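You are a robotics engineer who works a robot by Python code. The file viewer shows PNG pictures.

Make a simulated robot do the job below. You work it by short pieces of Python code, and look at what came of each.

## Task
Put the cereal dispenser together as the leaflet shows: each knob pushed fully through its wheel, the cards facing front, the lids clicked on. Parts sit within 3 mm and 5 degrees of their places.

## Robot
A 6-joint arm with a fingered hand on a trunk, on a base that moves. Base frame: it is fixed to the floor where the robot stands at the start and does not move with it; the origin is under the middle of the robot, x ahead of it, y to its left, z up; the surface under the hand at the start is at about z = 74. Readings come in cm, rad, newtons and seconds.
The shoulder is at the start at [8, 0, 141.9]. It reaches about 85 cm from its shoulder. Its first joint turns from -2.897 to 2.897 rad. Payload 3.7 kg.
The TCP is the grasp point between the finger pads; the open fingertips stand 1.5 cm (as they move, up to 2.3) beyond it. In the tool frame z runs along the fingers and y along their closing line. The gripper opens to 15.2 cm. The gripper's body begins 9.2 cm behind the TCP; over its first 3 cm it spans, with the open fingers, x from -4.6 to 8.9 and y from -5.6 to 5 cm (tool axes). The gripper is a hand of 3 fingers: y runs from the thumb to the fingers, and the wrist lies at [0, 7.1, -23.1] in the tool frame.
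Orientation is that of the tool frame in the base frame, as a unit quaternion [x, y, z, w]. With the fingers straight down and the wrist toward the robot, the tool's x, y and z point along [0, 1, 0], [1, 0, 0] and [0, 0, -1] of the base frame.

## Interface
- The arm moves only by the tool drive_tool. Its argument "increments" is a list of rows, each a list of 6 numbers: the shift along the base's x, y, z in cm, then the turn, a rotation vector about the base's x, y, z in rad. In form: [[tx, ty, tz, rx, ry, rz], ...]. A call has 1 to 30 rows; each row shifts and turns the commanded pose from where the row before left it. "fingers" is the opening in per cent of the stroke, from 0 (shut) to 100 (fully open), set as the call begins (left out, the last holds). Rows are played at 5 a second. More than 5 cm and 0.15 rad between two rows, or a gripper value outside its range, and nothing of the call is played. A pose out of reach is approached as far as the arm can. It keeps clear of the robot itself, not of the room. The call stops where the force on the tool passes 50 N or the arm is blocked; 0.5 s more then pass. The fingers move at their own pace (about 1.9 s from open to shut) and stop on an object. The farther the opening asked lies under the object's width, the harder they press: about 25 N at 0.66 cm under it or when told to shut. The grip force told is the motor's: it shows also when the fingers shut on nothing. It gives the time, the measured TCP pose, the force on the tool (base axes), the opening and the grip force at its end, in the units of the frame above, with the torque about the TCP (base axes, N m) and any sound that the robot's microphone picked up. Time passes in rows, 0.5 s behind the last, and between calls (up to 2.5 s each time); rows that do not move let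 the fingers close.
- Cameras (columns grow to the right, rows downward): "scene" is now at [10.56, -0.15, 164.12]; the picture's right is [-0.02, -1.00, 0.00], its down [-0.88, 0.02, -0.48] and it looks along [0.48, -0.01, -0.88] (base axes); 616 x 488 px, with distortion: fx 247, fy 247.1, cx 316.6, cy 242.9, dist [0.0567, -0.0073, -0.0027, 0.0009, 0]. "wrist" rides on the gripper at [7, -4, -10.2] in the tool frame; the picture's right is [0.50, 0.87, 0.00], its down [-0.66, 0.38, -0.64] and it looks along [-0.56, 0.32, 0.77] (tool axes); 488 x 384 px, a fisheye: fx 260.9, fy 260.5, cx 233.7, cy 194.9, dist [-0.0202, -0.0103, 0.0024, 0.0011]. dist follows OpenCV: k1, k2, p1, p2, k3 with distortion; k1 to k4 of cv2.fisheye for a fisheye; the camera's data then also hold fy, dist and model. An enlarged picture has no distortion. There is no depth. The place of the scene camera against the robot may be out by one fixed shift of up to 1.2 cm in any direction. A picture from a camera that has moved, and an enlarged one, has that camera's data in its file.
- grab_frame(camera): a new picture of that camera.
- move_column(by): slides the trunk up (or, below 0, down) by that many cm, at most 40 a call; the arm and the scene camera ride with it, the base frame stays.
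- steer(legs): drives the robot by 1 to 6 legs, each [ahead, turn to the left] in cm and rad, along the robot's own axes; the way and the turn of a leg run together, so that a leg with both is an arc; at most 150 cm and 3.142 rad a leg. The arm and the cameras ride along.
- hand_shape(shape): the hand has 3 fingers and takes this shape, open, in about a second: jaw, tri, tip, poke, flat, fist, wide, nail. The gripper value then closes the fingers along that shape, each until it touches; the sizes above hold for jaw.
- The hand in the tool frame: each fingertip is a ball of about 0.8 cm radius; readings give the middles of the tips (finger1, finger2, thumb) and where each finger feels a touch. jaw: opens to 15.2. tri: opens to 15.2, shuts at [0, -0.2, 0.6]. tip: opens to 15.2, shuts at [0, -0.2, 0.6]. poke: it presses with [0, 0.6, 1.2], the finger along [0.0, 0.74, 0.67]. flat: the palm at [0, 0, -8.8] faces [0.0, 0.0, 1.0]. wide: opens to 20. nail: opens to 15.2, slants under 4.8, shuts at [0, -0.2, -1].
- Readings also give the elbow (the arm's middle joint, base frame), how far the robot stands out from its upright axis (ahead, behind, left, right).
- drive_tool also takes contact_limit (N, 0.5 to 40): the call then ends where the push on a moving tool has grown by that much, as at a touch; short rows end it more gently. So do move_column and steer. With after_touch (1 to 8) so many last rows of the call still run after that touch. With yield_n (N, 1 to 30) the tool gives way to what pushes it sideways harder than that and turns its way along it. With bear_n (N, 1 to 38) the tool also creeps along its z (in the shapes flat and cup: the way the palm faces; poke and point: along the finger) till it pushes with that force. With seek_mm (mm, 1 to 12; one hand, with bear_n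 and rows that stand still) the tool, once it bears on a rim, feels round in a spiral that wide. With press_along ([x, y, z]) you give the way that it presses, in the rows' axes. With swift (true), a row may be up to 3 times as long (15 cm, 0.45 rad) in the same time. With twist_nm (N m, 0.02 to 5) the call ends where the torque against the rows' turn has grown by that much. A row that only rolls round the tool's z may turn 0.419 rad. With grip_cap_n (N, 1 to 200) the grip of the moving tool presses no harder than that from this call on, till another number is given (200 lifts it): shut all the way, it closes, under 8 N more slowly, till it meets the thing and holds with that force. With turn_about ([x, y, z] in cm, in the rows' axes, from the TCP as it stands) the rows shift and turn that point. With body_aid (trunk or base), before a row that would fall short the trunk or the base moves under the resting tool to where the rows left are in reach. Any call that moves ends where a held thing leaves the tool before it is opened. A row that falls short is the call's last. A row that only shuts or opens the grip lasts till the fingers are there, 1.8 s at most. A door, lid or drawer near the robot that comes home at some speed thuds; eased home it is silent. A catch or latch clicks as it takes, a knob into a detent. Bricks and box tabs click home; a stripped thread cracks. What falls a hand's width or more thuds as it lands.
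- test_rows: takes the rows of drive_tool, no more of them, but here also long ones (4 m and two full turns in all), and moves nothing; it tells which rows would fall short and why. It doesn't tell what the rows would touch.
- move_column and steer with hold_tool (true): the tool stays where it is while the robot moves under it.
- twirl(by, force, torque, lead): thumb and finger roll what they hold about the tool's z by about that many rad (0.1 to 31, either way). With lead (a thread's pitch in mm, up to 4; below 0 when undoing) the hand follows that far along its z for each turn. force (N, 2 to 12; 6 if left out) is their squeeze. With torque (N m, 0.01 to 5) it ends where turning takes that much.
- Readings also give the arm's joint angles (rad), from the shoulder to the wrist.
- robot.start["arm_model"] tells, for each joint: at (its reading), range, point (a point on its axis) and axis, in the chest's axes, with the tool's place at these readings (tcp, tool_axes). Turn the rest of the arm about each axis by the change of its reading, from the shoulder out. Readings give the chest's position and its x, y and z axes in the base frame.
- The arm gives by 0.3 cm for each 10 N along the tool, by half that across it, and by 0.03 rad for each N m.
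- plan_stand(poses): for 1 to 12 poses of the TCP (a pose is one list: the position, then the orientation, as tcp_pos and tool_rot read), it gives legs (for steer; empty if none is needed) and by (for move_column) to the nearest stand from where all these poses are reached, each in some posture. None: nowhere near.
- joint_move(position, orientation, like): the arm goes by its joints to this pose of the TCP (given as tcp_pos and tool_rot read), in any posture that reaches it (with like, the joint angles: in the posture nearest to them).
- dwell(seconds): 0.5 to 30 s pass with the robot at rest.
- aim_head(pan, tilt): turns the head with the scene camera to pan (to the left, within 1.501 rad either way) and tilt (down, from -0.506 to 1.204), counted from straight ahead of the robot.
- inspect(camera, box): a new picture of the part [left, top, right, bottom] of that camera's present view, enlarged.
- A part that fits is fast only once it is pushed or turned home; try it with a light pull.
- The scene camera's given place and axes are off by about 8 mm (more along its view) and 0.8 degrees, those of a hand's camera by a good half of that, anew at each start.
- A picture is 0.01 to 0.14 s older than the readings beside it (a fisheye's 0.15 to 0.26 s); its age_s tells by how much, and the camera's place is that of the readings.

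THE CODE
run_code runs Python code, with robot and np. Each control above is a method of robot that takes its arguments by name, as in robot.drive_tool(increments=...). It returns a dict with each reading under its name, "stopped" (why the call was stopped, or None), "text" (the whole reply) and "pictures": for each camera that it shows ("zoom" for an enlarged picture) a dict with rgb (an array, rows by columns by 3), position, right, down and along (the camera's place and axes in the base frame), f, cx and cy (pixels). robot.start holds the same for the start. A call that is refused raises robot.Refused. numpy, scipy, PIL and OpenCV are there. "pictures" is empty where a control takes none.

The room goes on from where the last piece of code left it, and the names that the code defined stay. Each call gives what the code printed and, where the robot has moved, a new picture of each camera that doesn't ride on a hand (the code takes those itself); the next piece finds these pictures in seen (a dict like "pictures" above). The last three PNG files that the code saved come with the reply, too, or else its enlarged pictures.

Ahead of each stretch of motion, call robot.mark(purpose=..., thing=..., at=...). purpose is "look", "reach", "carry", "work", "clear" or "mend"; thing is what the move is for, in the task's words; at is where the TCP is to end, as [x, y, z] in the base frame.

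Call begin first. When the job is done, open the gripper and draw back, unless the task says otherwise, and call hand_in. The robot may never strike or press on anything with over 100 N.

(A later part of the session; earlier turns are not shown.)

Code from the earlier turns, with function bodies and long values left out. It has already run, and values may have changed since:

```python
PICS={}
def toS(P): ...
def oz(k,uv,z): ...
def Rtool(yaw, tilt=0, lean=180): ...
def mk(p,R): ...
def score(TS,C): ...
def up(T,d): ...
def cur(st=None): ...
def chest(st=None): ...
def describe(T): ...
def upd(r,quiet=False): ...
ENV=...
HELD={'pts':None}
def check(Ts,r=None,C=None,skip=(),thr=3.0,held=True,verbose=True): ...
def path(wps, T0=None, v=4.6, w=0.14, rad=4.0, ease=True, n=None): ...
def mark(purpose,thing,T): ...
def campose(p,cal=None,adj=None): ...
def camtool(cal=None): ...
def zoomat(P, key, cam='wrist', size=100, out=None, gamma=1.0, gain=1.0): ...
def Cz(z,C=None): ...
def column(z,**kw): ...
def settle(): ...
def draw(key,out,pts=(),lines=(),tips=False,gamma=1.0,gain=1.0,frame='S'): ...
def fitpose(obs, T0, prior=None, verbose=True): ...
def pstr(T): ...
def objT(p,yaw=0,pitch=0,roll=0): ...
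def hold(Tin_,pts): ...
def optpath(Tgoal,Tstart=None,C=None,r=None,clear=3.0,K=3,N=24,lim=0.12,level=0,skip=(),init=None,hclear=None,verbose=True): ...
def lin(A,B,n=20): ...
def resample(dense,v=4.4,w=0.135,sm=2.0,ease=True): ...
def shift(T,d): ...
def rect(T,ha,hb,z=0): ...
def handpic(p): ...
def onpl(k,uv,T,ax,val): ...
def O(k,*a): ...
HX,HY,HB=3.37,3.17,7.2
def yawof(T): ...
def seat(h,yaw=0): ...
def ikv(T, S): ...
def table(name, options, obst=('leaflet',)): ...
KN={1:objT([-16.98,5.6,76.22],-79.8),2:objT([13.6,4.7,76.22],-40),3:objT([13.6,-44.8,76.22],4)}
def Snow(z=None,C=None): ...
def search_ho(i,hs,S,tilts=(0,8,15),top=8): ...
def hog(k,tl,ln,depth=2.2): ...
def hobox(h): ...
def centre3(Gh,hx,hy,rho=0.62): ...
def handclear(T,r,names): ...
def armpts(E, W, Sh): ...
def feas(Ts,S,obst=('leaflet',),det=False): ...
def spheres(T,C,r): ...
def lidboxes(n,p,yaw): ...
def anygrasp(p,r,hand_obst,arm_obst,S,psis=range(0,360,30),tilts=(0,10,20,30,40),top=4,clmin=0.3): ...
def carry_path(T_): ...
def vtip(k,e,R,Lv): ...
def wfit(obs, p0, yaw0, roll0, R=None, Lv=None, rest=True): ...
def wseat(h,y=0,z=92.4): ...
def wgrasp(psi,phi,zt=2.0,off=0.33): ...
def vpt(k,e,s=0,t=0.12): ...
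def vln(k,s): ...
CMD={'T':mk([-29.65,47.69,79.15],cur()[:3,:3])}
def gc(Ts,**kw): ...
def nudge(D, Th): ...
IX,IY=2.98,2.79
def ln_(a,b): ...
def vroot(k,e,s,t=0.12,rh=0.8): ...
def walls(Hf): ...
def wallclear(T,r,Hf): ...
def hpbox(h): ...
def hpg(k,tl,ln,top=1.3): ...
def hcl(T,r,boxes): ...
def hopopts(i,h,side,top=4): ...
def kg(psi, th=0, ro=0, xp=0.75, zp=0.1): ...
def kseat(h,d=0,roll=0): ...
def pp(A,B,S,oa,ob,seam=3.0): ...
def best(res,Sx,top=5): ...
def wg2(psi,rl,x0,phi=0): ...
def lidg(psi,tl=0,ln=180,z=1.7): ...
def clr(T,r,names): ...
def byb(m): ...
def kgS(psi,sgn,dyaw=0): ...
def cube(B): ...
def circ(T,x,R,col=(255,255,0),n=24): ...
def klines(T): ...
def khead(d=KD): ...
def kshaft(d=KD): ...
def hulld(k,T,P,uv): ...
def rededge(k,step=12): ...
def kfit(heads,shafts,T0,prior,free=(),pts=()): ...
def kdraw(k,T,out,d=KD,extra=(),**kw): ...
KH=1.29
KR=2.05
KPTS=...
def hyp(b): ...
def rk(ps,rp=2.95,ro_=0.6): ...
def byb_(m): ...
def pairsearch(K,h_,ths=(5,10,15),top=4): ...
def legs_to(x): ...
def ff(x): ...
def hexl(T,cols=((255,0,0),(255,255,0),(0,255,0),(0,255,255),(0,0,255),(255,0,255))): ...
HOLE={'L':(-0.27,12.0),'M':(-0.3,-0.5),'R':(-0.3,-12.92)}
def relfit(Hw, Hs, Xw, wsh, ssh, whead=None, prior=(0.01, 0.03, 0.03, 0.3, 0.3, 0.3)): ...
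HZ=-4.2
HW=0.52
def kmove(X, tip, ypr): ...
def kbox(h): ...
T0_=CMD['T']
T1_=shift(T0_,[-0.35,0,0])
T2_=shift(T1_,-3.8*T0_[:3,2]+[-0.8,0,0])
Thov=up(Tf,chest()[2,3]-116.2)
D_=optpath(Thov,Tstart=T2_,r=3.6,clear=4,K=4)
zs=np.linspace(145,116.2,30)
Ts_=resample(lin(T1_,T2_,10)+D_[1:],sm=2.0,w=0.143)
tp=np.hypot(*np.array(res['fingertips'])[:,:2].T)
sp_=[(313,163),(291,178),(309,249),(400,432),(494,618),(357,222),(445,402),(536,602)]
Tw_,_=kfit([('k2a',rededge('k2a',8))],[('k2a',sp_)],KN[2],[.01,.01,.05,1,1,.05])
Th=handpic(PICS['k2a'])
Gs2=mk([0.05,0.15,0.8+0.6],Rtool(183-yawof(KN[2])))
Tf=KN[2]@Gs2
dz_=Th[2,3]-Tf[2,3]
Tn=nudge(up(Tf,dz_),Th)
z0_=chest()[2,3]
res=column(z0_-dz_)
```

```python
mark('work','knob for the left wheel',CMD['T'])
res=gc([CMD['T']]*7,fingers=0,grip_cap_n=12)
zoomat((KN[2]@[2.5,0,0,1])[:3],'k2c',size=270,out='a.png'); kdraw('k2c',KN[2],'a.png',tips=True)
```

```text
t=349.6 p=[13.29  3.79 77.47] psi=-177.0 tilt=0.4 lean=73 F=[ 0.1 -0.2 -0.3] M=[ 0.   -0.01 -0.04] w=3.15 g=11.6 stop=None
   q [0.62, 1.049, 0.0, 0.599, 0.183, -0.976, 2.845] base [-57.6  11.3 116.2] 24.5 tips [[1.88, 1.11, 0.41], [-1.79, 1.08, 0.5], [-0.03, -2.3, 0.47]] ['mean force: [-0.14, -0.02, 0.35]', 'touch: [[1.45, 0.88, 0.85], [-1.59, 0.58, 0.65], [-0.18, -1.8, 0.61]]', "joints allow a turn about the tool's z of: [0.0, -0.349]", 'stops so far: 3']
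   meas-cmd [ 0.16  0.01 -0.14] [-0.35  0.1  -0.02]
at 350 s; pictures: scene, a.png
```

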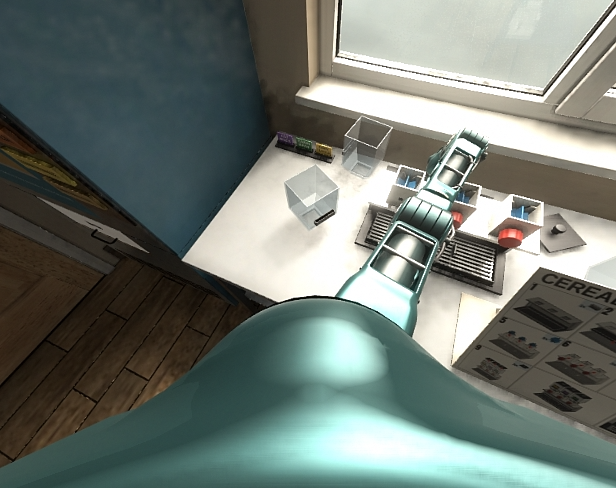

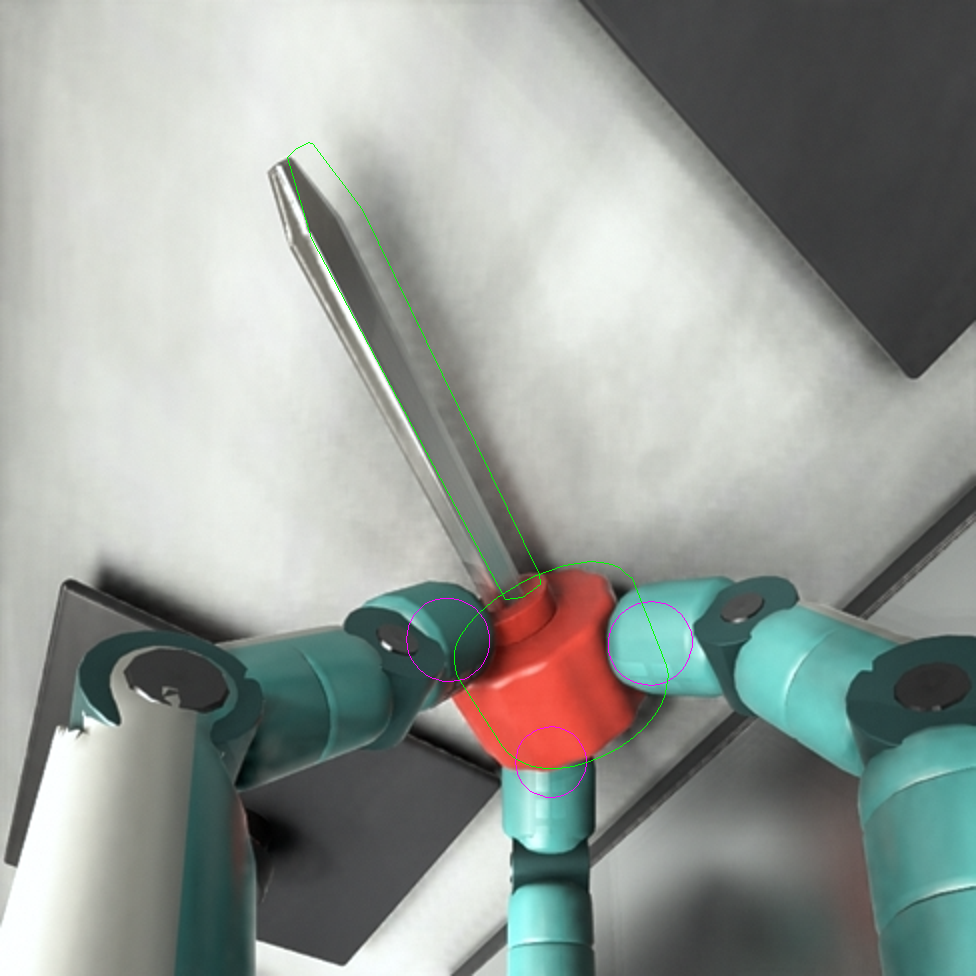

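```python
sp_=[(290,158),(269,172),(287,244),(380,410),(478,592),(338,218),(430,405),(520,574)]
Tw_,_=kfit([('k2c',rededge('k2c',6))],[('k2c',sp_)],KN[2],[.01,.02,.05,1,1,.05])
Th=handpic(PICS['k2c']); Tin=np.linalg.inv(Th)@Tw_; hold(Tin,KPTS); ENV.pop('k2',None); ENV.pop('k2s',None); K2start=Tw_
Kset=objT([-20,5,76.17],-40)
mark('carry','knob for the left wheel',Kset@np.linalg.inv(Tin))
z0_=chest()[2,3]; res=column(146); CMD['T']=up(CMD['T'],146-z0_)
zoomat((cur()@Tin@[2.5,0,0,1])[:3],'k2d',size=270,out='a.png'); kdraw('k2d',handpic(PICS['k2d'])@Tin,'a.png',tips=True)
```

```text
knob p=[13.37  3.87 76.14] yaw=-32.58 pitch=0.74 roll=-0.01 {} sd [0.6 0.9 0.3] [0.02 0.02 0.03] head res [1.3] shaft [array([-0.2, -2.3,  1.4, -1.6,  0.2, -0.3, -2.4,  2.8])]
t=354.4 p=[ 13.31   3.71 107.35] psi=-176.9 tilt=0.5 lean=-35 F=[-0.1  0.1 -1. ] M=[-0.02  0.02 -0.02] w=3.11 g=11.7 stop=None
   q [0.621, 1.054, 0.0, 0.593, 0.192, -0.979, 2.843] base [-57.6  11.3 145.7] 24.5 tips [[1.81, 1.07, 0.52], [-1.79, 1.08, 0.5], [-0.03, -2.3, 0.47]] ['touch: [[1.35, 0.85, 0.81], [-1.49, 0.5, 0.57], [-0.22, -1.84, 0.62]]', 'stops so far: 3']
at 354 s; pictures: scene, a.png
```

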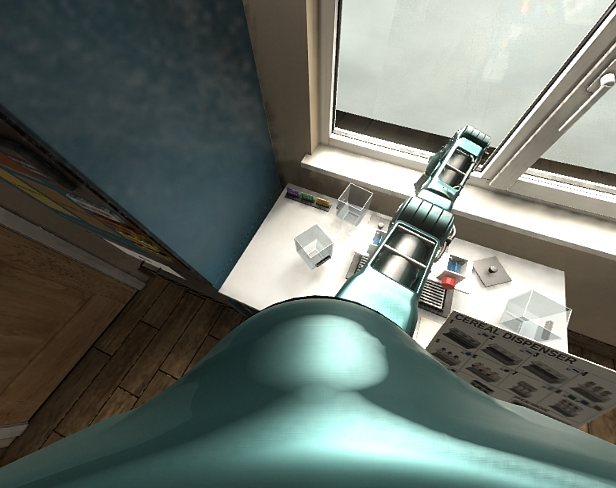

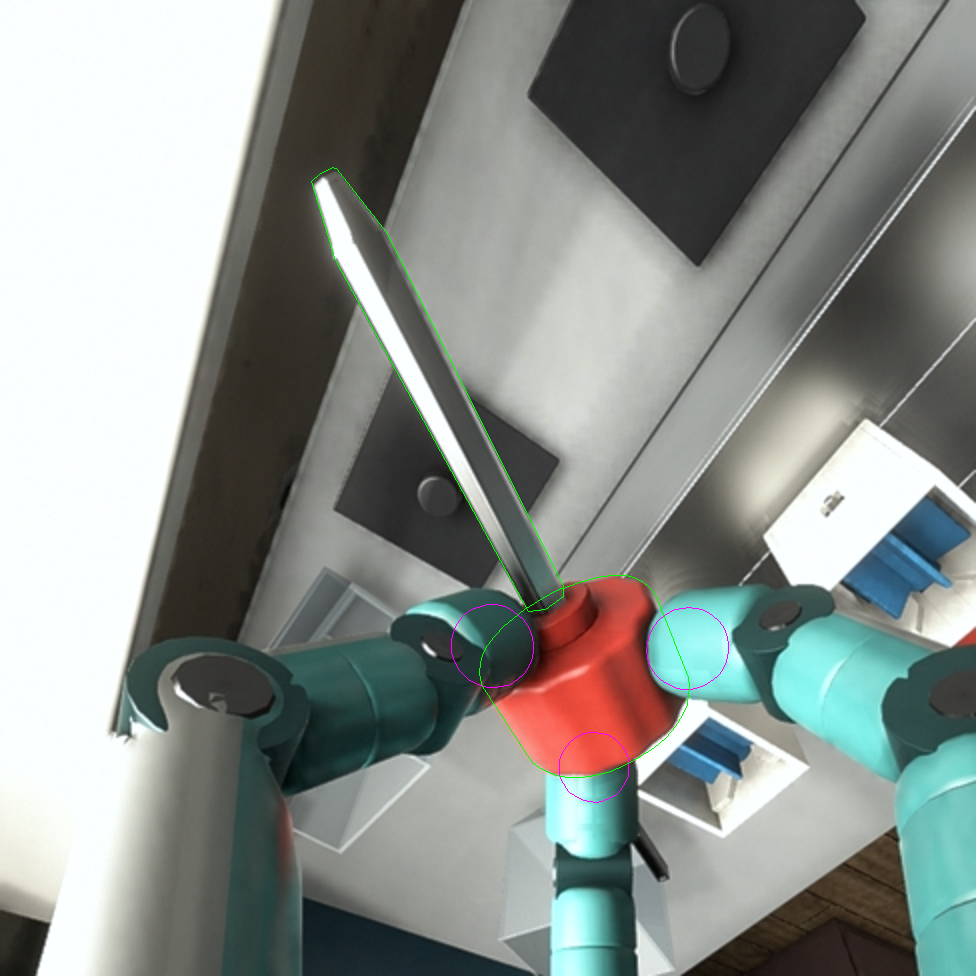

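```python
zoomat([3.1,-6,90.2],'backs',size=150,out='b.png',gamma=1.5)
Tset=Kset@np.linalg.inv(Tin); Tp_=up(Tset,3)
D_=optpath(Tp_,Tstart=CMD['T'],r=2.3,clear=3.5,K=3); Ts_=resample(D_+lin(Tp_,up(Tset,0.5),6)[1:],sm=2.0); m_,j_,o_=check(Ts_,r=2.3,thr=4)
assert m_>0.08 and all(v[0]>2 for k,v in o_.items() if k[0]!='table')
res=gc(Ts_)
res=gc([up(Tset,0.2),up(Tset,-0.15)],contact_limit=2.5,hold=1)
zoomat((cur()@Tin@[2.5,0,0,1])[:3],'k2e',size=270,out='a.png'); kdraw('k2e',handpic(PICS['k2e'])@Tin,'a.png',tips=True)
```

```text
n=18 min margin 0.19 at 0 q=[ 0.629  0.946  0.     0.743  0.238 -0.951  2.793] maxjump 0.22 end q=[ 0.796 -0.089  0.     1.392  0.302 -0.639  2.662] clear: {'HM*': (3.47, 'held', 10), 'HL*': (3.41, 'held', 10), 'top*': (3.86, 'held', 12), 'table': (2.58, 'fing1', 17), 'table*': (0.81, 'held', 17), 'base*': (2.12, 'held', 17), 'trayF*': (3.09, 'held', 17), 'grille*': (3.39, 'held', 17)}
t=358.4 p=[-19.85   4.87  78.24] psi=175.8 tilt=1.0 lean=96 F=[0.2 0.7 0.2] M=[-0.02 -0.01  0.  ] w=3.12 g=12.0 stop=None
   q [0.784, -0.082, 0.0, 1.389, 0.283, -0.644, 2.684] base [-57.7  11.3 145.7] 24.5 tips [[1.85, 1.01, 0.46], [-1.79, 1.08, 0.5], [-0.03, -2.3, 0.47]] ['touch: [[1.35, 0.67, 0.68], [-1.51, 0.57, 0.47], [-0.16, -1.71, 0.57]]', "joints allow a turn about the tool's z of: [0.0, -5.934]", 'stops so far: 3']
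   meas-cmd [0.23 0.07 0.15] [-0.15  0.18  0.08]
t=359.6 p=[-19.9    4.92  77.67] psi=175.8 tilt=1.0 lean=96 F=[-0.9 -0.6  1.5] M=[-0.02  0.    0.02] w=3.18 g=12.3 stop=stopped in row 3: the force on the tool changed by as much as was asked; the commanded pose now lies on the row's line, as far along as the tool got
   q [0.784, -0.08, 0.0, 1.367, 0.291, -0.623, 2.674] base [-57.6  11.3 145.7] 24.5 tips [[1.85, 1.01, 0.46], [-1.83, 1.05, 0.53], [-0.03, -2.3, 0.47]] ['touch: [[1.34, 0.68, 0.67], [-1.47, 0.6, 0.42], [-0.24, -1.8, 0.58]]', "joints allow a turn about the tool's z of: [0.0, -5.934]", 'stops so far: 3', "stopped in row 3: the force on the tool changed by as much as was asked; the commanded pose now lies on the row's line, as far along as the tool got"]
   meas-cmd [0.18 0.11 0.23] [-0.15  0.18  0.08]
at 360 s; pictures: scene, b.png, a.png
```

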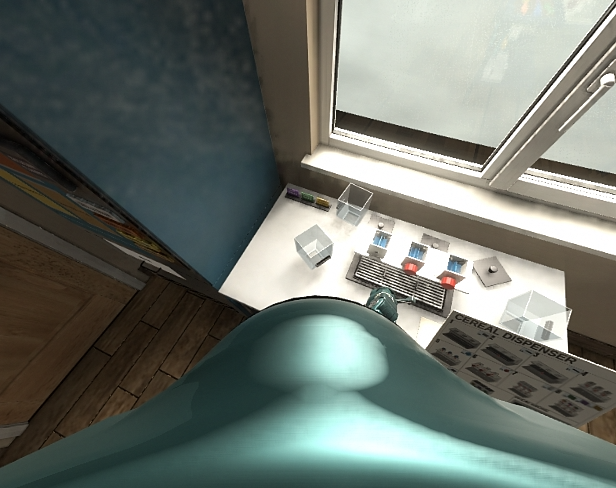

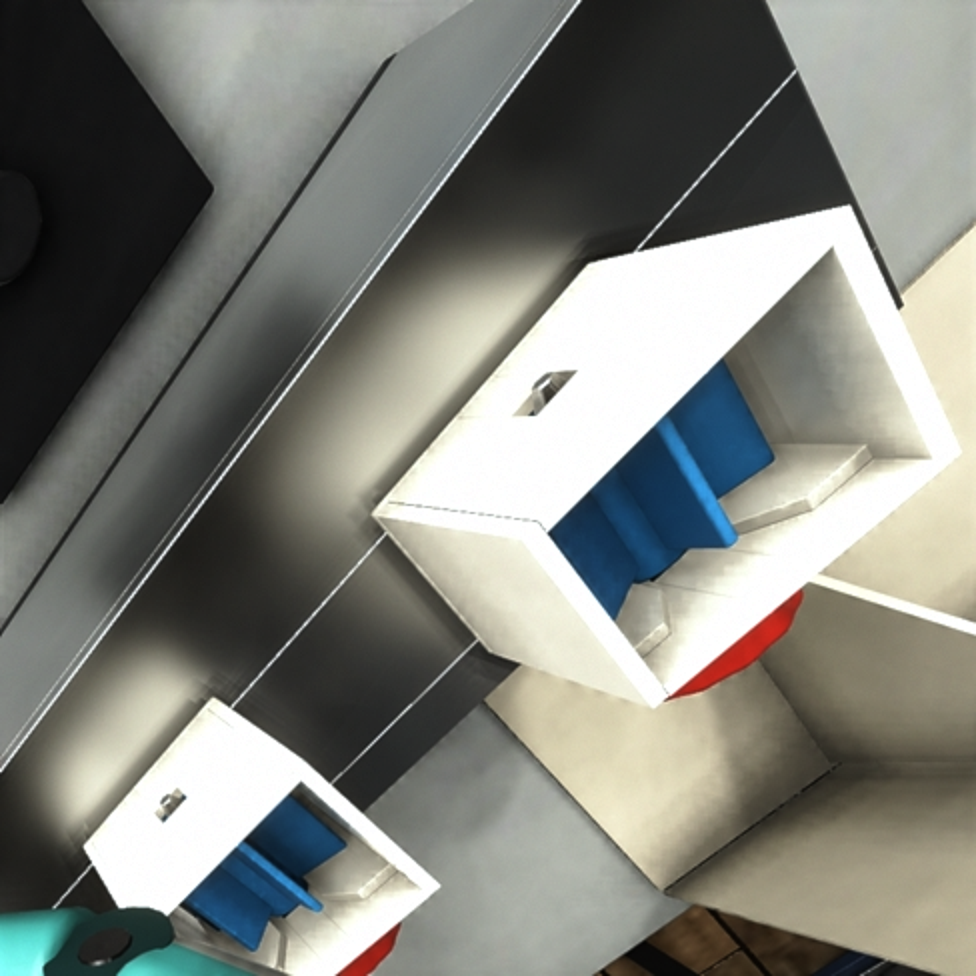

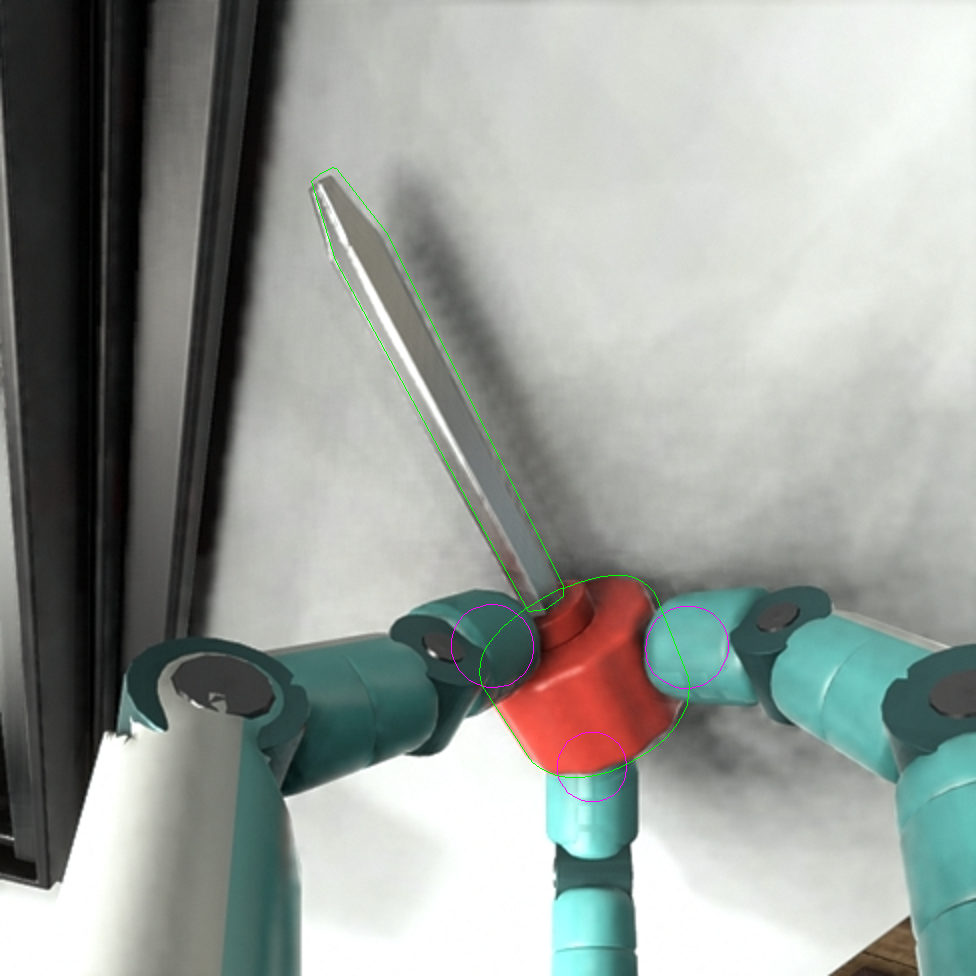

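```python
Kn=handpic(PICS['k2e'])@Tin; Kn=objT([Kn[0,3],Kn[1,3],76.17],yawof(Kn)); print(pstr(Kn))
scam=toS(campose(PICS['k2s'])[1])+[0,0,chest()[2,3]-122.1]; print(scam)
Rc_,tc_=camtool()
def vis(T,r,P,C=None):
    S,N=spheres(T,C if C is not None else chest(),r); o=[]
    cw=(T@[*tc_,1])[:3]; Rw=T[:3,:3]@Rc_
    for c,skip in ((scam,()),(cw,('cam',))):
        d=P-c; L=np.linalg.norm(d); d=d/L; t=np.clip((S[:,:3]-c)@d,0,L); gap=np.linalg.norm(S[:,:3]-c-t[:,None]*d,axis=1)-S[:,3]
        o.append(round(float(min(g for g,n in zip(gap,N) if n not in skip)),1))
    q=(P-cw)@Rw; th=np.arctan2(np.hypot(*q[:2]),q[2]); uv=np.array([233.7,194.9])+260*th*q[:2]/np.hypot(*q[:2])
    ang=np.degrees(np.arccos((P-cw)@(P-scam)/np.linalg.norm(P-cw)/np.linalg.norm(P-scam)))
    return o,uv.round(),round(ang)
Ph=np.array([HOLE['L'][0]-HX-0.3,HOLE['L'][1],90.1])
for ps_ in (240,120):
  for ro_ in (-20,-10,0,10,20):
    G_=kg(ps_,12,ro_,0.3,0.2); m1,q1=score(Kn@G_,chest()); G2=kg(ps_,14,ro_,0.1,0.2)
    for rr_ in (-60,0,60):
        Tl_=[kseat('L',d_,-3+rr_)@G2 for d_ in (7.4,0)]
        if abs(ro_+rr_)>52: continue
        m2=min(score(T_,chest())[0] for T_ in Tl_); q2=score(Tl_[0],chest())[1]
        print(ps_,ro_,rr_,round(m1,2),q1[6].round(2),round(m2,2),None if q2 is None else q2[6].round(2),round(float(min(handclear(T_,rk(ps_),['top','KM','HM','leaflet']) for T_ in Tl_)),1),vis(Tl_[0],rk(ps_),Ph))
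```

```text
p=[-19.81   5.01  76.17] yaw=-39.98 pitch=0.00 roll=0.00
[-48.102  15.368 169.461]
240 -20 0 0.41 2.59 0.47 1.9 1.5 ([0.6, 2.9], array([239., -35.]), 20)
240 -20 60 0.41 2.59 0.29 1.49 0.9 ([2.9, 2.9], array([242., -35.]), 33)
240 -10 0 0.41 2.24 0.48 1.79 1.9 ([0.6, 2.9], array([240., -35.]), 12)
240 -10 60 0.41 2.24 -0.1 1.4 -2.1 ([2.9, 2.9], array([242., -35.]), 42)
240 0 0 0.38 1.8 0.51 1.71 2.4 ([-0.3, 2.9], array([240., -35.]), 5)
240 10 -60 0.4 1.45 0.6 2.24 0.3 ([2.9, 2.9], array([239., -36.]), 46)
240 10 0 0.4 1.45 0.54 1.65 2.2 ([0.5, 2.9], array([241., -35.]), 8)
240 20 -60 0.44 1.23 0.53 2.13 0.8 ([2.9, 2.9], array([239., -36.]), 38)
240 20 0 0.44 1.23 0.5 1.6 1.8 ([2.3, 2.9], array([241., -35.]), 16)
120 -20 0 0.05 -0.79 0.59 -1.63 1.5 ([2.9, -0.0], array([122., 210.]), 27)
120 -20 60 0.05 -0.79 0.54 -2.24 1.0 ([2.9, -0.0], array([121., 209.]), 58)
120 -10 0 0.36 -0.94 0.54 -1.71 1.9 ([1.5, -0.0], array([122., 210.]), 31)
120 -10 60 0.36 -0.94 0.58 -2.33 0.6 ([2.9, -0.1], array([121., 209.]), 64)
120 0 0 0.62 -1.0 0.49 -1.79 2.4 ([0.9, -0.0], array([122., 210.]), 35)
120 10 -60 0.5 -1.07 -0.13 -1.39 0.3 ([2.9, -0.0], array([122., 211.]), 27)
120 10 0 0.5 -1.07 0.47 -1.9 2.2 ([0.7, -0.0], array([122., 210.]), 41)
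120 20 -60 0.41 -1.17 0.26 -1.5 0.8 ([2.9, -0.0], array([122., 211.]), 25)
120 20 0 0.41 -1.17 0.48 -2.01 1.8 ([0.4, -0.0], array([121., 210.]), 46)
at 360 s; pictures: none, as the robot has not moved
```

```python
HELD['pts']=None
Gk=kg(240,12.5,-19,0.3,0.25); Tk=Kn@Gk; Tn=nudge(Tk,handpic(PICS['k2e'])); Tn=shift(Tn,[-0.15,-0.1,0]); print(describe(Tn),clr(Tn,3.8,['table','base','leaffoot']))
Ts_=path([Tn],T0=CMD['T'],w=0.12)
hp=np.linalg.inv(Kn)
for T_ in Ts_:
    S,N=spheres(hp@T_,None,3.8); d=np.c_[np.abs(S[:,0])-KH,np.hypot(S[:,1],S[:,2])-KR]; print(round(float((np.linalg.norm(np.maximum(d,0),axis=1)+np.minimum(d.max(1),0)-S[:,3]).min()),2),round(score(T_,chest())[0],2),end=' | ')
mark('reach','knob for the left wheel',Tk)
res=gc([CMD['T']]*2+Ts_,r=3.8,hold=2)
zoomat((Kn@[1.5,0,0,1])[:3],'k2f',size=260,out='a.png'); kdraw('k2f',Kn,'a.png',tips=True)
```

```text
p=[-20.9    6.    76.53] psi=-157.8 tilt=22.7 lean=84 {'table': (0.32, 'fing1', 0)}
0.74 0.35 | 0.36 0.37 | 0.06 0.39 | -0.01 0.41 | 0.17 0.42 | 0.31 0.43 | 0.37 0.44 | t=363.0 p=[-20.91   5.94  76.46] psi=-157.9 tilt=22.5 lean=84 F=[ 0.8 -0.8 -0.4] M=[-0.02  0.02  0.01] w=5.93 g=0.0 stop=None
   q [0.518, -0.086, 0.0, 1.302, -0.04, -0.611, 2.567] base [-57.6  11.3 145.7] 24.5 tips [[3.22, 1.93, 0.62], [-3.33, 1.92, 0.64], [0.02, -3.86, 0.62]] ['mean force: [-0.2, 0.03, 0.32]', "joints allow a turn about the tool's z of: [0.175, -2.618]", 'stops so far: 3']
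   meas-cmd [-0.01 -0.06 -0.07] [ 0.12 -0.07 -0.09]
at 363 s; pictures: scene, a.png
```

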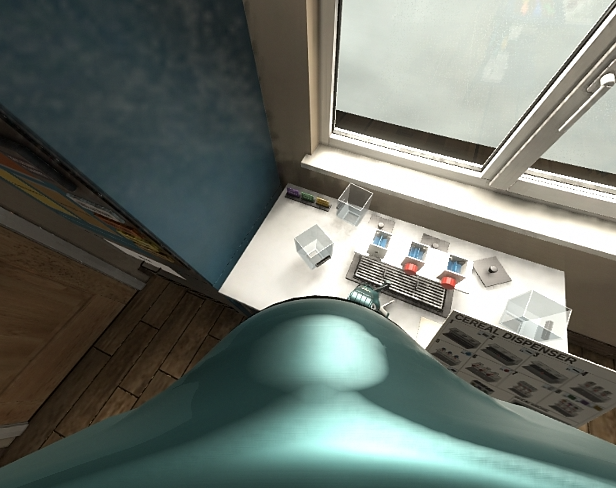

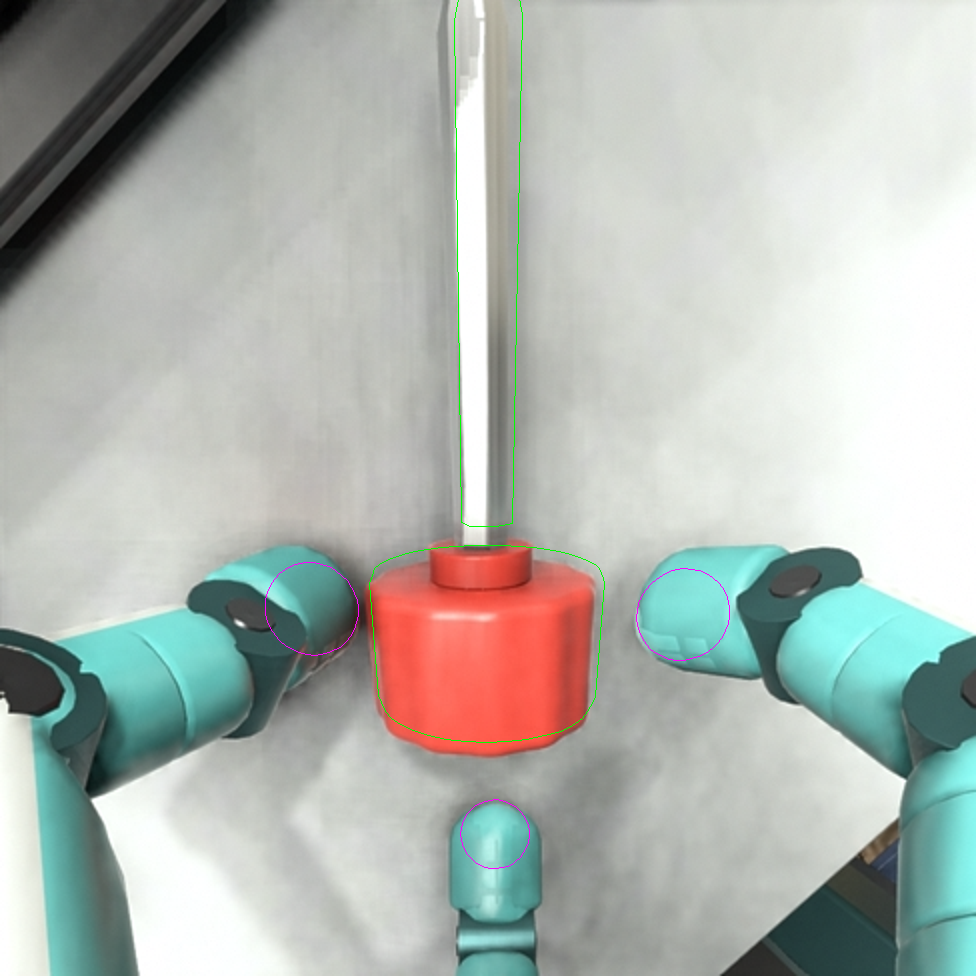

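```python
sp_=[(438,35),(445,300),(452,520),(513,40),(511,300),(508,520)]
Tw_,_=kfit([('k2f',rededge('k2f',8))],[],Kn,[.01,.01,.05,1,1,.05])
Th=handpic(PICS['k2f']); Kn=objT(Tw_[:3,3],yawof(Tw_)); Tk=Kn@Gk; Tn=nudge(Tk,Th); Tn[:3,:3]=CMD['T'][:3,:3]; Tn[2,3]=CMD['T'][2,3]+0.05; print((Tn-CMD['T'])[:3,3].round(2))
assert np.linalg.norm((Tn-CMD['T'])[:3,3])<0.7
mark('work','knob for the left wheel',Tn)
res=gc([Tn]*8,fingers=0,grip_cap_n=15)
zoomat((Kn@[1.5,0,0,1])[:3],'k2g',size=260,out='a.png',gamma=1.5)
zoomat([-3,12,91],'HLs',cam='scene',size=50,out='b.png',gamma=1.0)
```

```text
knob p=[-19.87   5.23  76.18] yaw=-37.54 pitch=-1.10 roll=-0.04 {} sd [0.6 0.5 0.7] [0.02 0.02 0.04] head res [1.3] shaft []
[0.18 0.28 0.05]
t=365.1 p=[-20.86   6.26  76.56] psi=-158.0 tilt=22.6 lean=84 F=[-0.6 -0.4  0.6] M=[0.02 0.05 0.  ] w=3.77 g=0.0 stop=None
   q [0.506, -0.084, 0.0, 1.306, -0.052, -0.616, 2.59] base [-57.6  11.3 145.7] 24.5 tips [[2.89, 1.75, 0.56], [-1.4, 0.81, 0.58], [-0.04, -3.03, 0.58]] ['mean force: [0.14, 0.05, 0.12]', 'touch: [-, -, [0.31, -2.37, 0.84]]', "joints allow a turn about the tool's z of: [0.175, -2.618]", 'stops so far: 3']
   meas-cmd [-0.13 -0.03 -0.02] [ 0.1  -0.08 -0.17]
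at 365 s; pictures: scene, a.png, b.png
```

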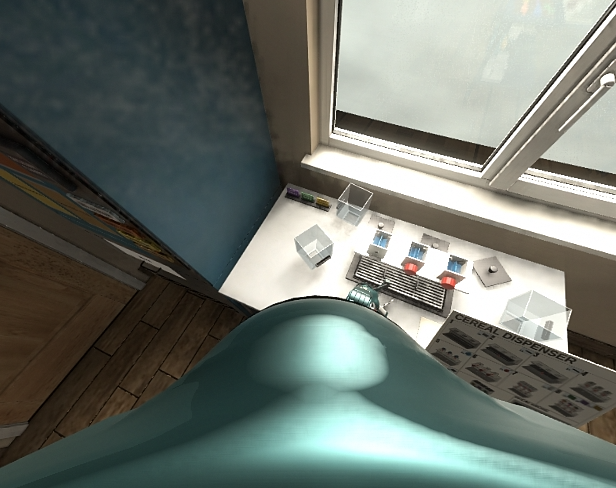

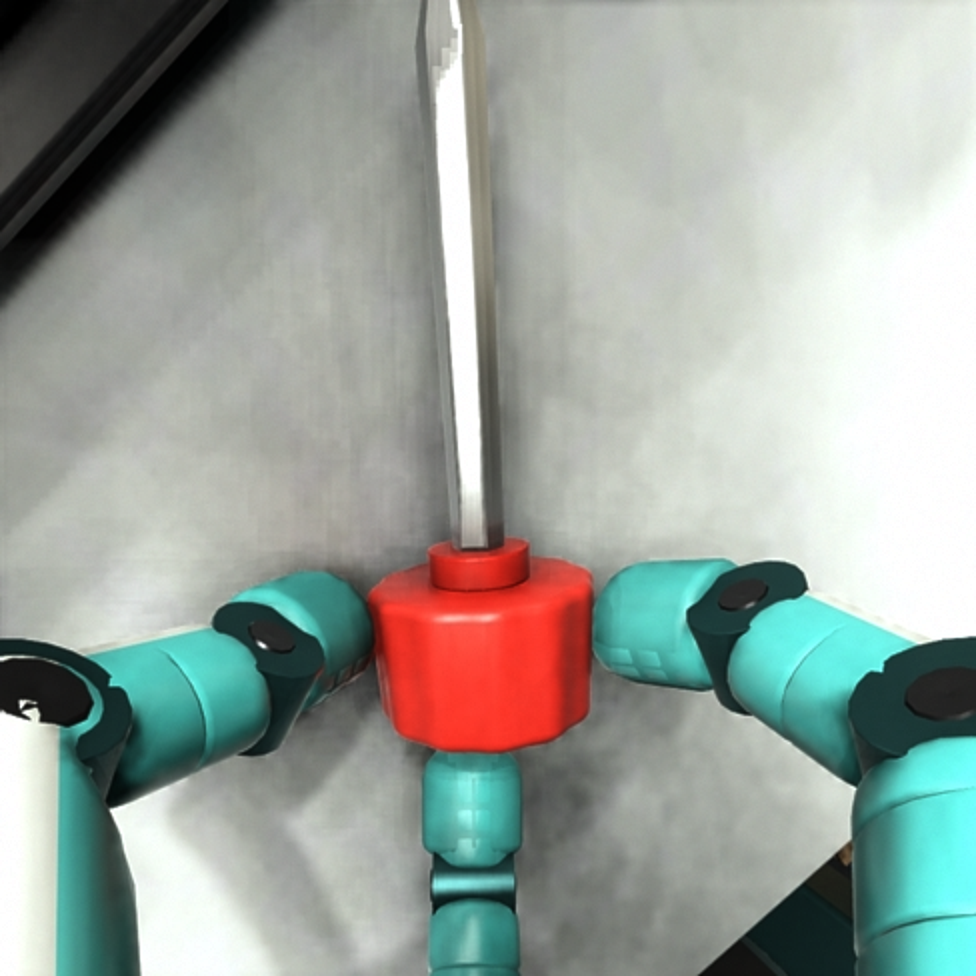

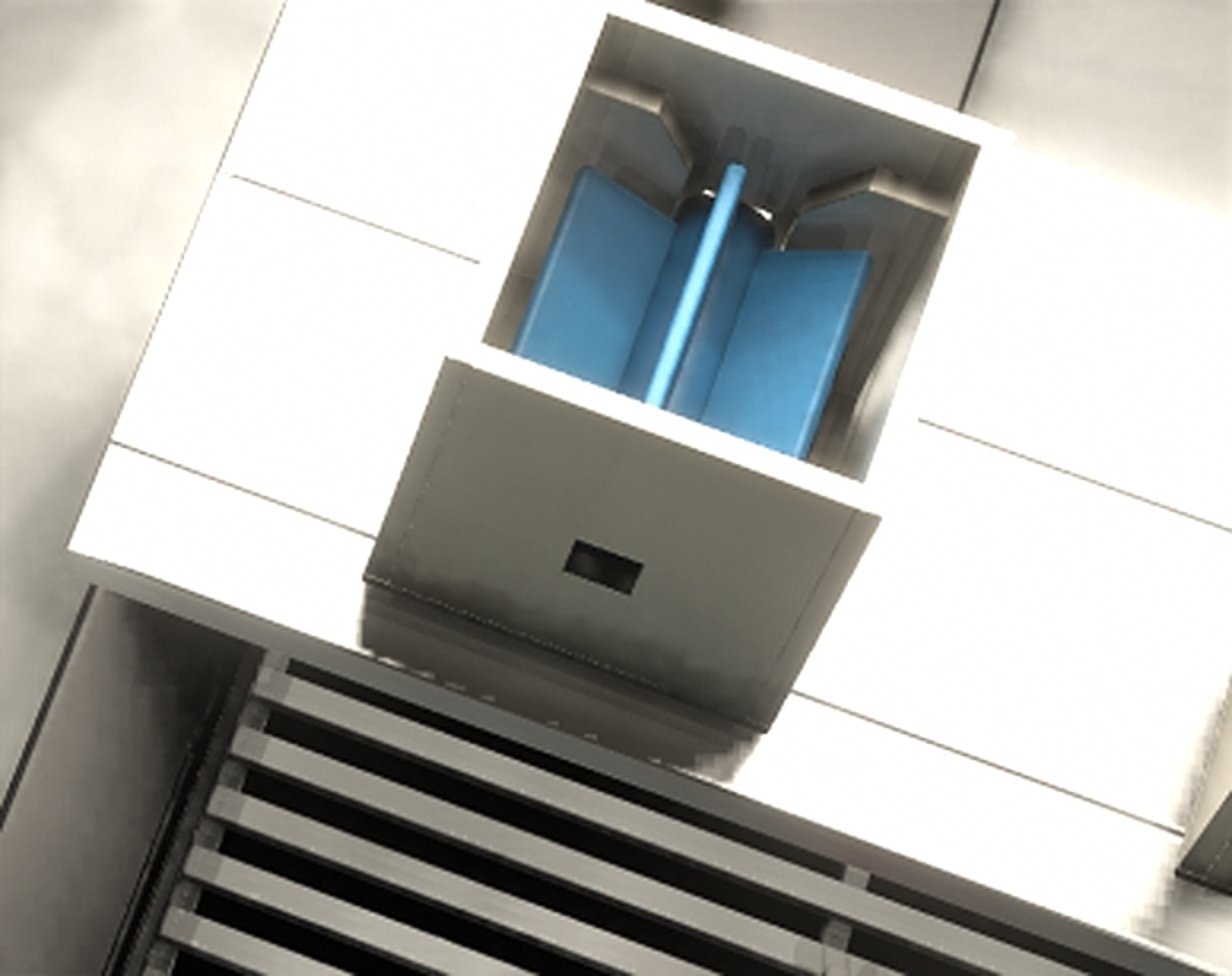

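```python
upd(robot.dwell(seconds=0.5))
zoomat((Kn@[1.5,0,0,1])[:3],'k2g',size=260,out='a.png',gamma=1.5)
zoomat((Kn@[3,0,0,1])[:3],'k2h',size=100,out='b.png',gamma=1.8)
Tw_,_=kfit([('k2g',rededge('k2g',8))],[],Kn,[.01,.03,.05,1,1,.1])
draw('k2h','b.png',lines=[l for i,l in enumerate(hexl(Tw_)) if i in (0,1,2,5)],gamma=1.8)
Tc=np.linalg.inv(Tw_)@[*toS(campose(PICS['k2h'])[1]),1]; print('camera angle round shaft',np.degrees(np.arctan2(Tc[1],Tc[2])))
os_=O('HLs',((445,357),[-HX,HY,0]),((881,517),[-HX,-HY,0]),((362,577),[-HX,HY,-HB]),((766,732),[-HX,-HY,-HB]),((575,539),[-HX,HW,HZ+HW]),((644,565),[-HX,-HW,HZ+HW]),((563,570),[-HX,HW,HZ-HW]),((631,596),[-HX,-HW,HZ-HW]),((981,145),[IX,-IY,0]),((609,13),[IX,IY,0]))
HsL=fitpose(os_,seat('L'),prior=[.008,.008,.02,1,1,.1])
print('top vane tip',onpl('HLs',(737,168),HsL,2,-1.72),onpl('HLs',(655,400),HsL,2,-1.72))
```

```text
t=365.6 p=[-20.86   6.26  76.56] psi=-158.0 tilt=22.6 lean=84 F=[-0.1 -0.6  0.2] M=[-0.01  0.03  0.  ] w=3.41 g=0.5 stop=None
   q [0.506, -0.084, 0.0, 1.306, -0.052, -0.616, 2.59] base [-57.6  11.3 145.7] 24.5 tips [[2.89, 1.75, 0.56], [-0.85, 0.48, 0.56], [-0.04, -3.03, 0.58]] ['mean force: [-0.08, 0.2, -0.18]', 'stops so far: 3']
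knob p=[-20.08   5.22  76.14] yaw=-34.68 pitch=-3.11 roll=-0.08 {} sd [0.6 1.  1.2] [0.03 0.03 0.06] head res [1.6] shaft []
camera angle round shaft 20.34336973024357
fit p=[-0.38 11.9  94.32] yaw=-0.91 pitch=-0.50 roll=-0.05 res [1.5, 0.4, 1.9, 0.6, 0.5, 0.6, 1.3, 1.5, 0.9, 0.7] sd deg [0.2  0.22 0.19] cm [0.05 0.01 0.09]
top vane tip [ 2.32  0.26 -1.72] [-1.86  0.21 -1.72]
at 366 s; pictures: scene, a.png, b.png
```

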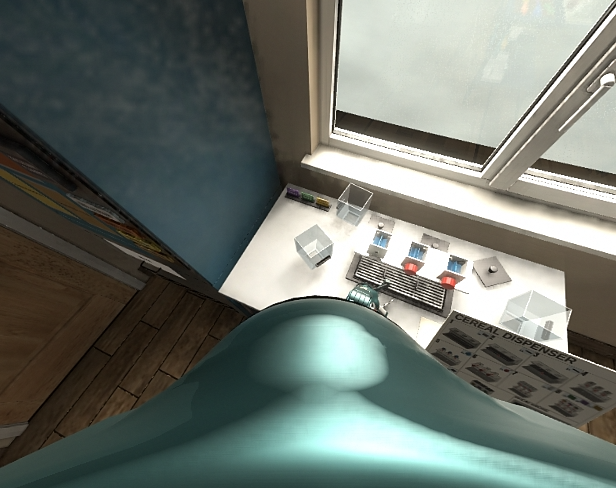

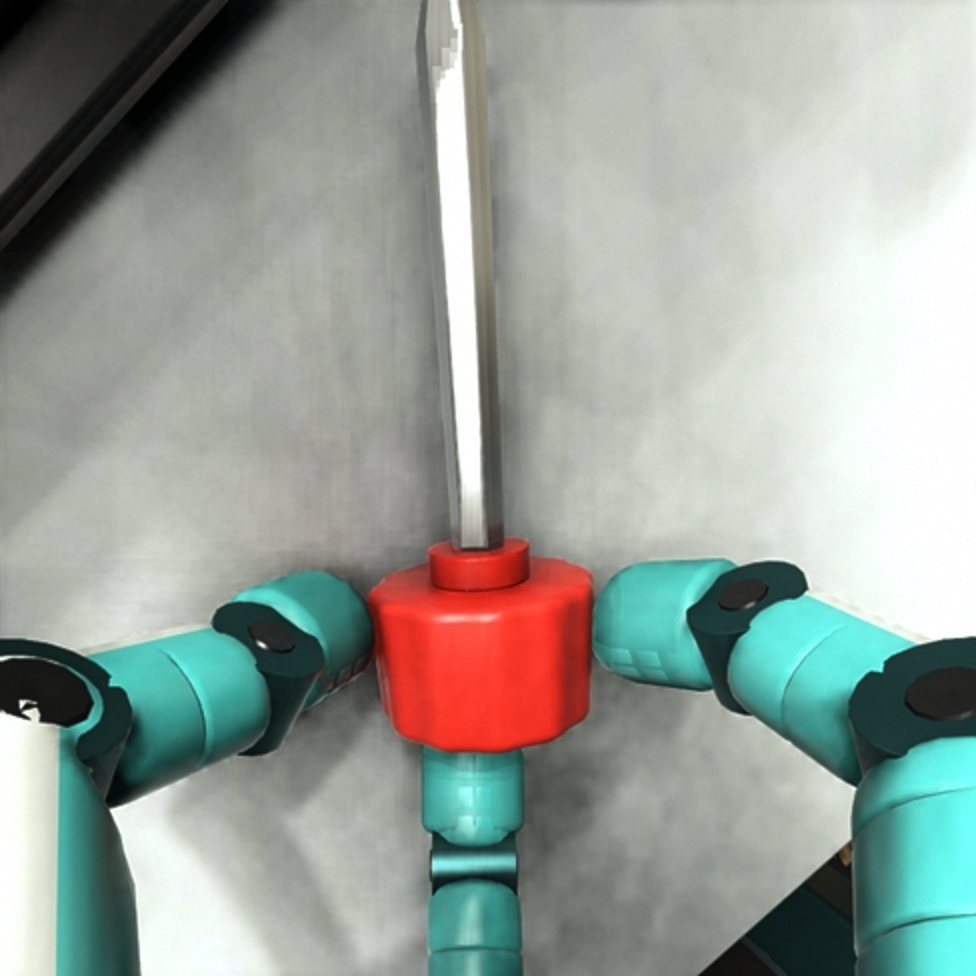

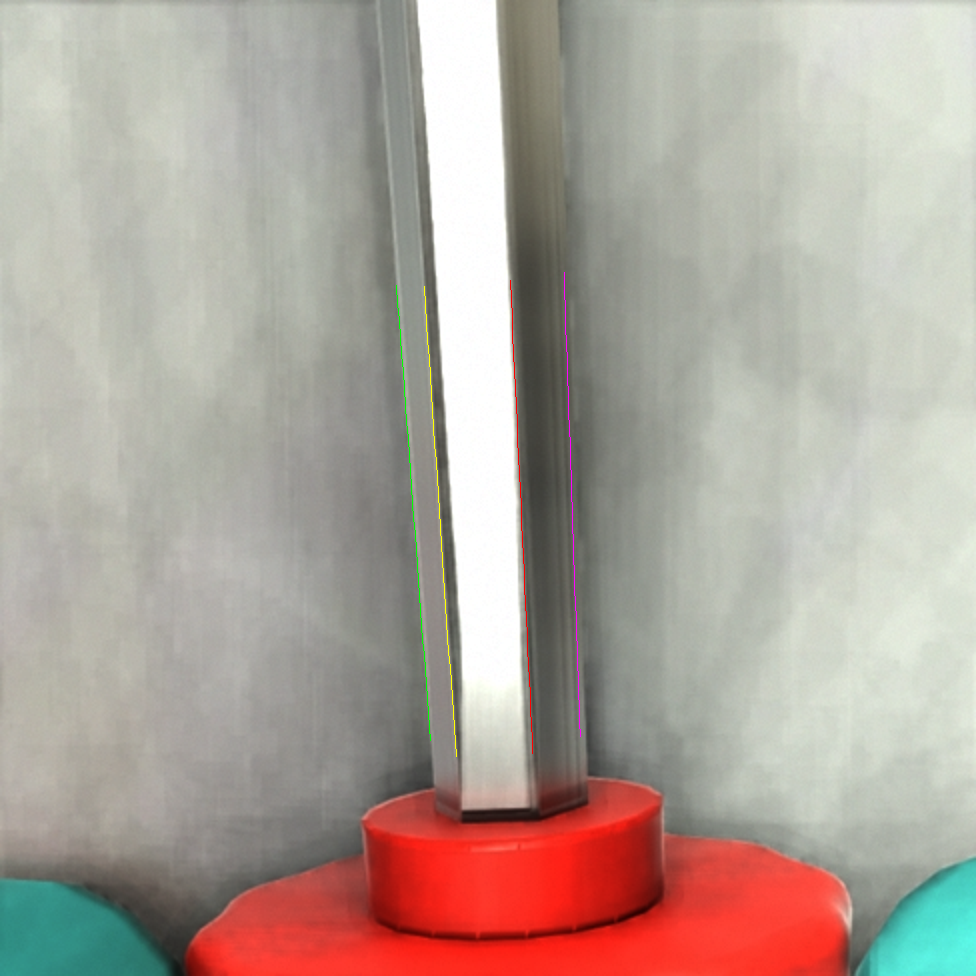

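```python
res=gc([CMD['T']]*3)
assert res['grasp_force']>12
zoomat((Kn@[1.5,0,0,1])[:3],'k2i',size=260,out='a.png',gamma=1.5)
Tw_,_=kfit([('k2i',rededge('k2i',8))],[],objT(Tw_[:3,3],yawof(Tw_)),[.01,.01,.05,1,1,.1])
Th=handpic(PICS['k2i']); Tin=np.linalg.inv(Th)@Tw_; Gh=np.linalg.inv(Tin); print(describe(Gh)); hold(Tin,KPTS)
kdraw('k2i',Tw_,'c.png',gamma=1.5)
Tpre_k=kseat('L',8.3,55.5)@Gh; T1_=up(CMD['T'],3)
D_=optpath(Tpre_k,Tstart=T1_,r=2.9,clear=2.5,K=3); Ts_=resample(lin(CMD['T'],T1_,10)+D_[1:],sm=2.0); m_,j_,o_=check(Ts_,r=2.95,thr=3)
assert m_>0.08 and min(v[0] for v in o_.values())>0.8
mark('carry','knob for the left wheel',kseat('L',0,55.5)@Gh)
res=gc(Ts_,hold=2)
zoomat((cur()@Tin@[1.5,0,0,1])[:3],'k2j',size=260,out='a.png',gamma=1.2); kdraw('k2j',handpic(PICS['k2j'])@Tin,'a.png',gamma=1.2)
zoomat([-8,12,90.3],'k2k',cam='scene',size=60,out='b.png',gamma=0.9)
```

```text
t=366.7 p=[-20.85   6.25  76.56] psi=-158.0 tilt=22.6 lean=84 F=[ 0.4 -0.1 -0.8] M=[ 0.   -0.01  0.01] w=3.31 g=12.3 stop=None
   q [0.506, -0.084, 0.0, 1.306, -0.052, -0.616, 2.59] base [-57.6  11.3 145.7] 24.5 tips [[2.71, 1.51, 0.51], [-0.45, 0.17, 0.37], [-0.02, -2.76, 0.6]] ['mean force: [-0.13, 0.03, 0.31]', 'touch: [[2.38, 1.11, 0.63], [0.09, -0.08, 0.57], [0.27, -2.32, 0.77]]', "joints allow a turn about the tool's z of: [0.175, -2.618]", 'stops so far: 3']
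   meas-cmd [-0.12 -0.03 -0.02] [ 0.1  -0.08 -0.17]
knob p=[-19.89   5.13  76.18] yaw=-34.96 pitch=-0.54 roll=-0.01 {} sd [0.6 0.5 1.2] [0.03 0.03 0.06] head res [3.7] shaft []
p=[-1.49  0.43  0.46] psi=-123.1 tilt=22.3 lean=118
n=11 min margin 0.38 at 9 q=[ 1.082  0.113  0.     1.344  1.268 -1.632  1.651] maxjump 0.20 end q=[ 1.07   0.141  0.     1.29   1.302 -1.631  1.634] clear: {'table': (2.92, 'fing1', 0), 'table*': (2.62, 'held', 0), 'base*': (2.94, 'held', 0), 'trayF*': (2.49, 'held', 0), 'grille*': (2.97, 'held', 0), 'top*': (2.43, 'held', 8), 'HL*': (1.34, 'held', 10)}
t=369.6 p=[-15.24  12.02  90.81] psi=-128.3 tilt=36.6 lean=-107 F=[ 0.4  0.5 -1.4] M=[ 0.02  0.03 -0.02] w=3.29 g=15.1 stop=None
   q [1.066, 0.141, 0.0, 1.293, 1.299, -1.632, 1.639] base [-57.6  11.3 145.7] 24.5 tips [[2.58, 1.53, 0.54], [-0.45, 0.17, 0.37], [-0.03, -2.7, 0.62]] ['mean force: [0.25, -0.24, -0.48]', 'touch: [[2.27, 1.2, 0.61], [0.09, -0.12, 0.53], [0.31, -2.23, 0.67]]', "joints allow a turn about the tool's z of: [1.222, -0.698]", 'stops so far: 3']
   meas-cmd [ 0.03  0.15 -0.  ] [-0.12  0.06  0.03]
at 370 s; pictures: scene, c.png, a.png, b.png
```

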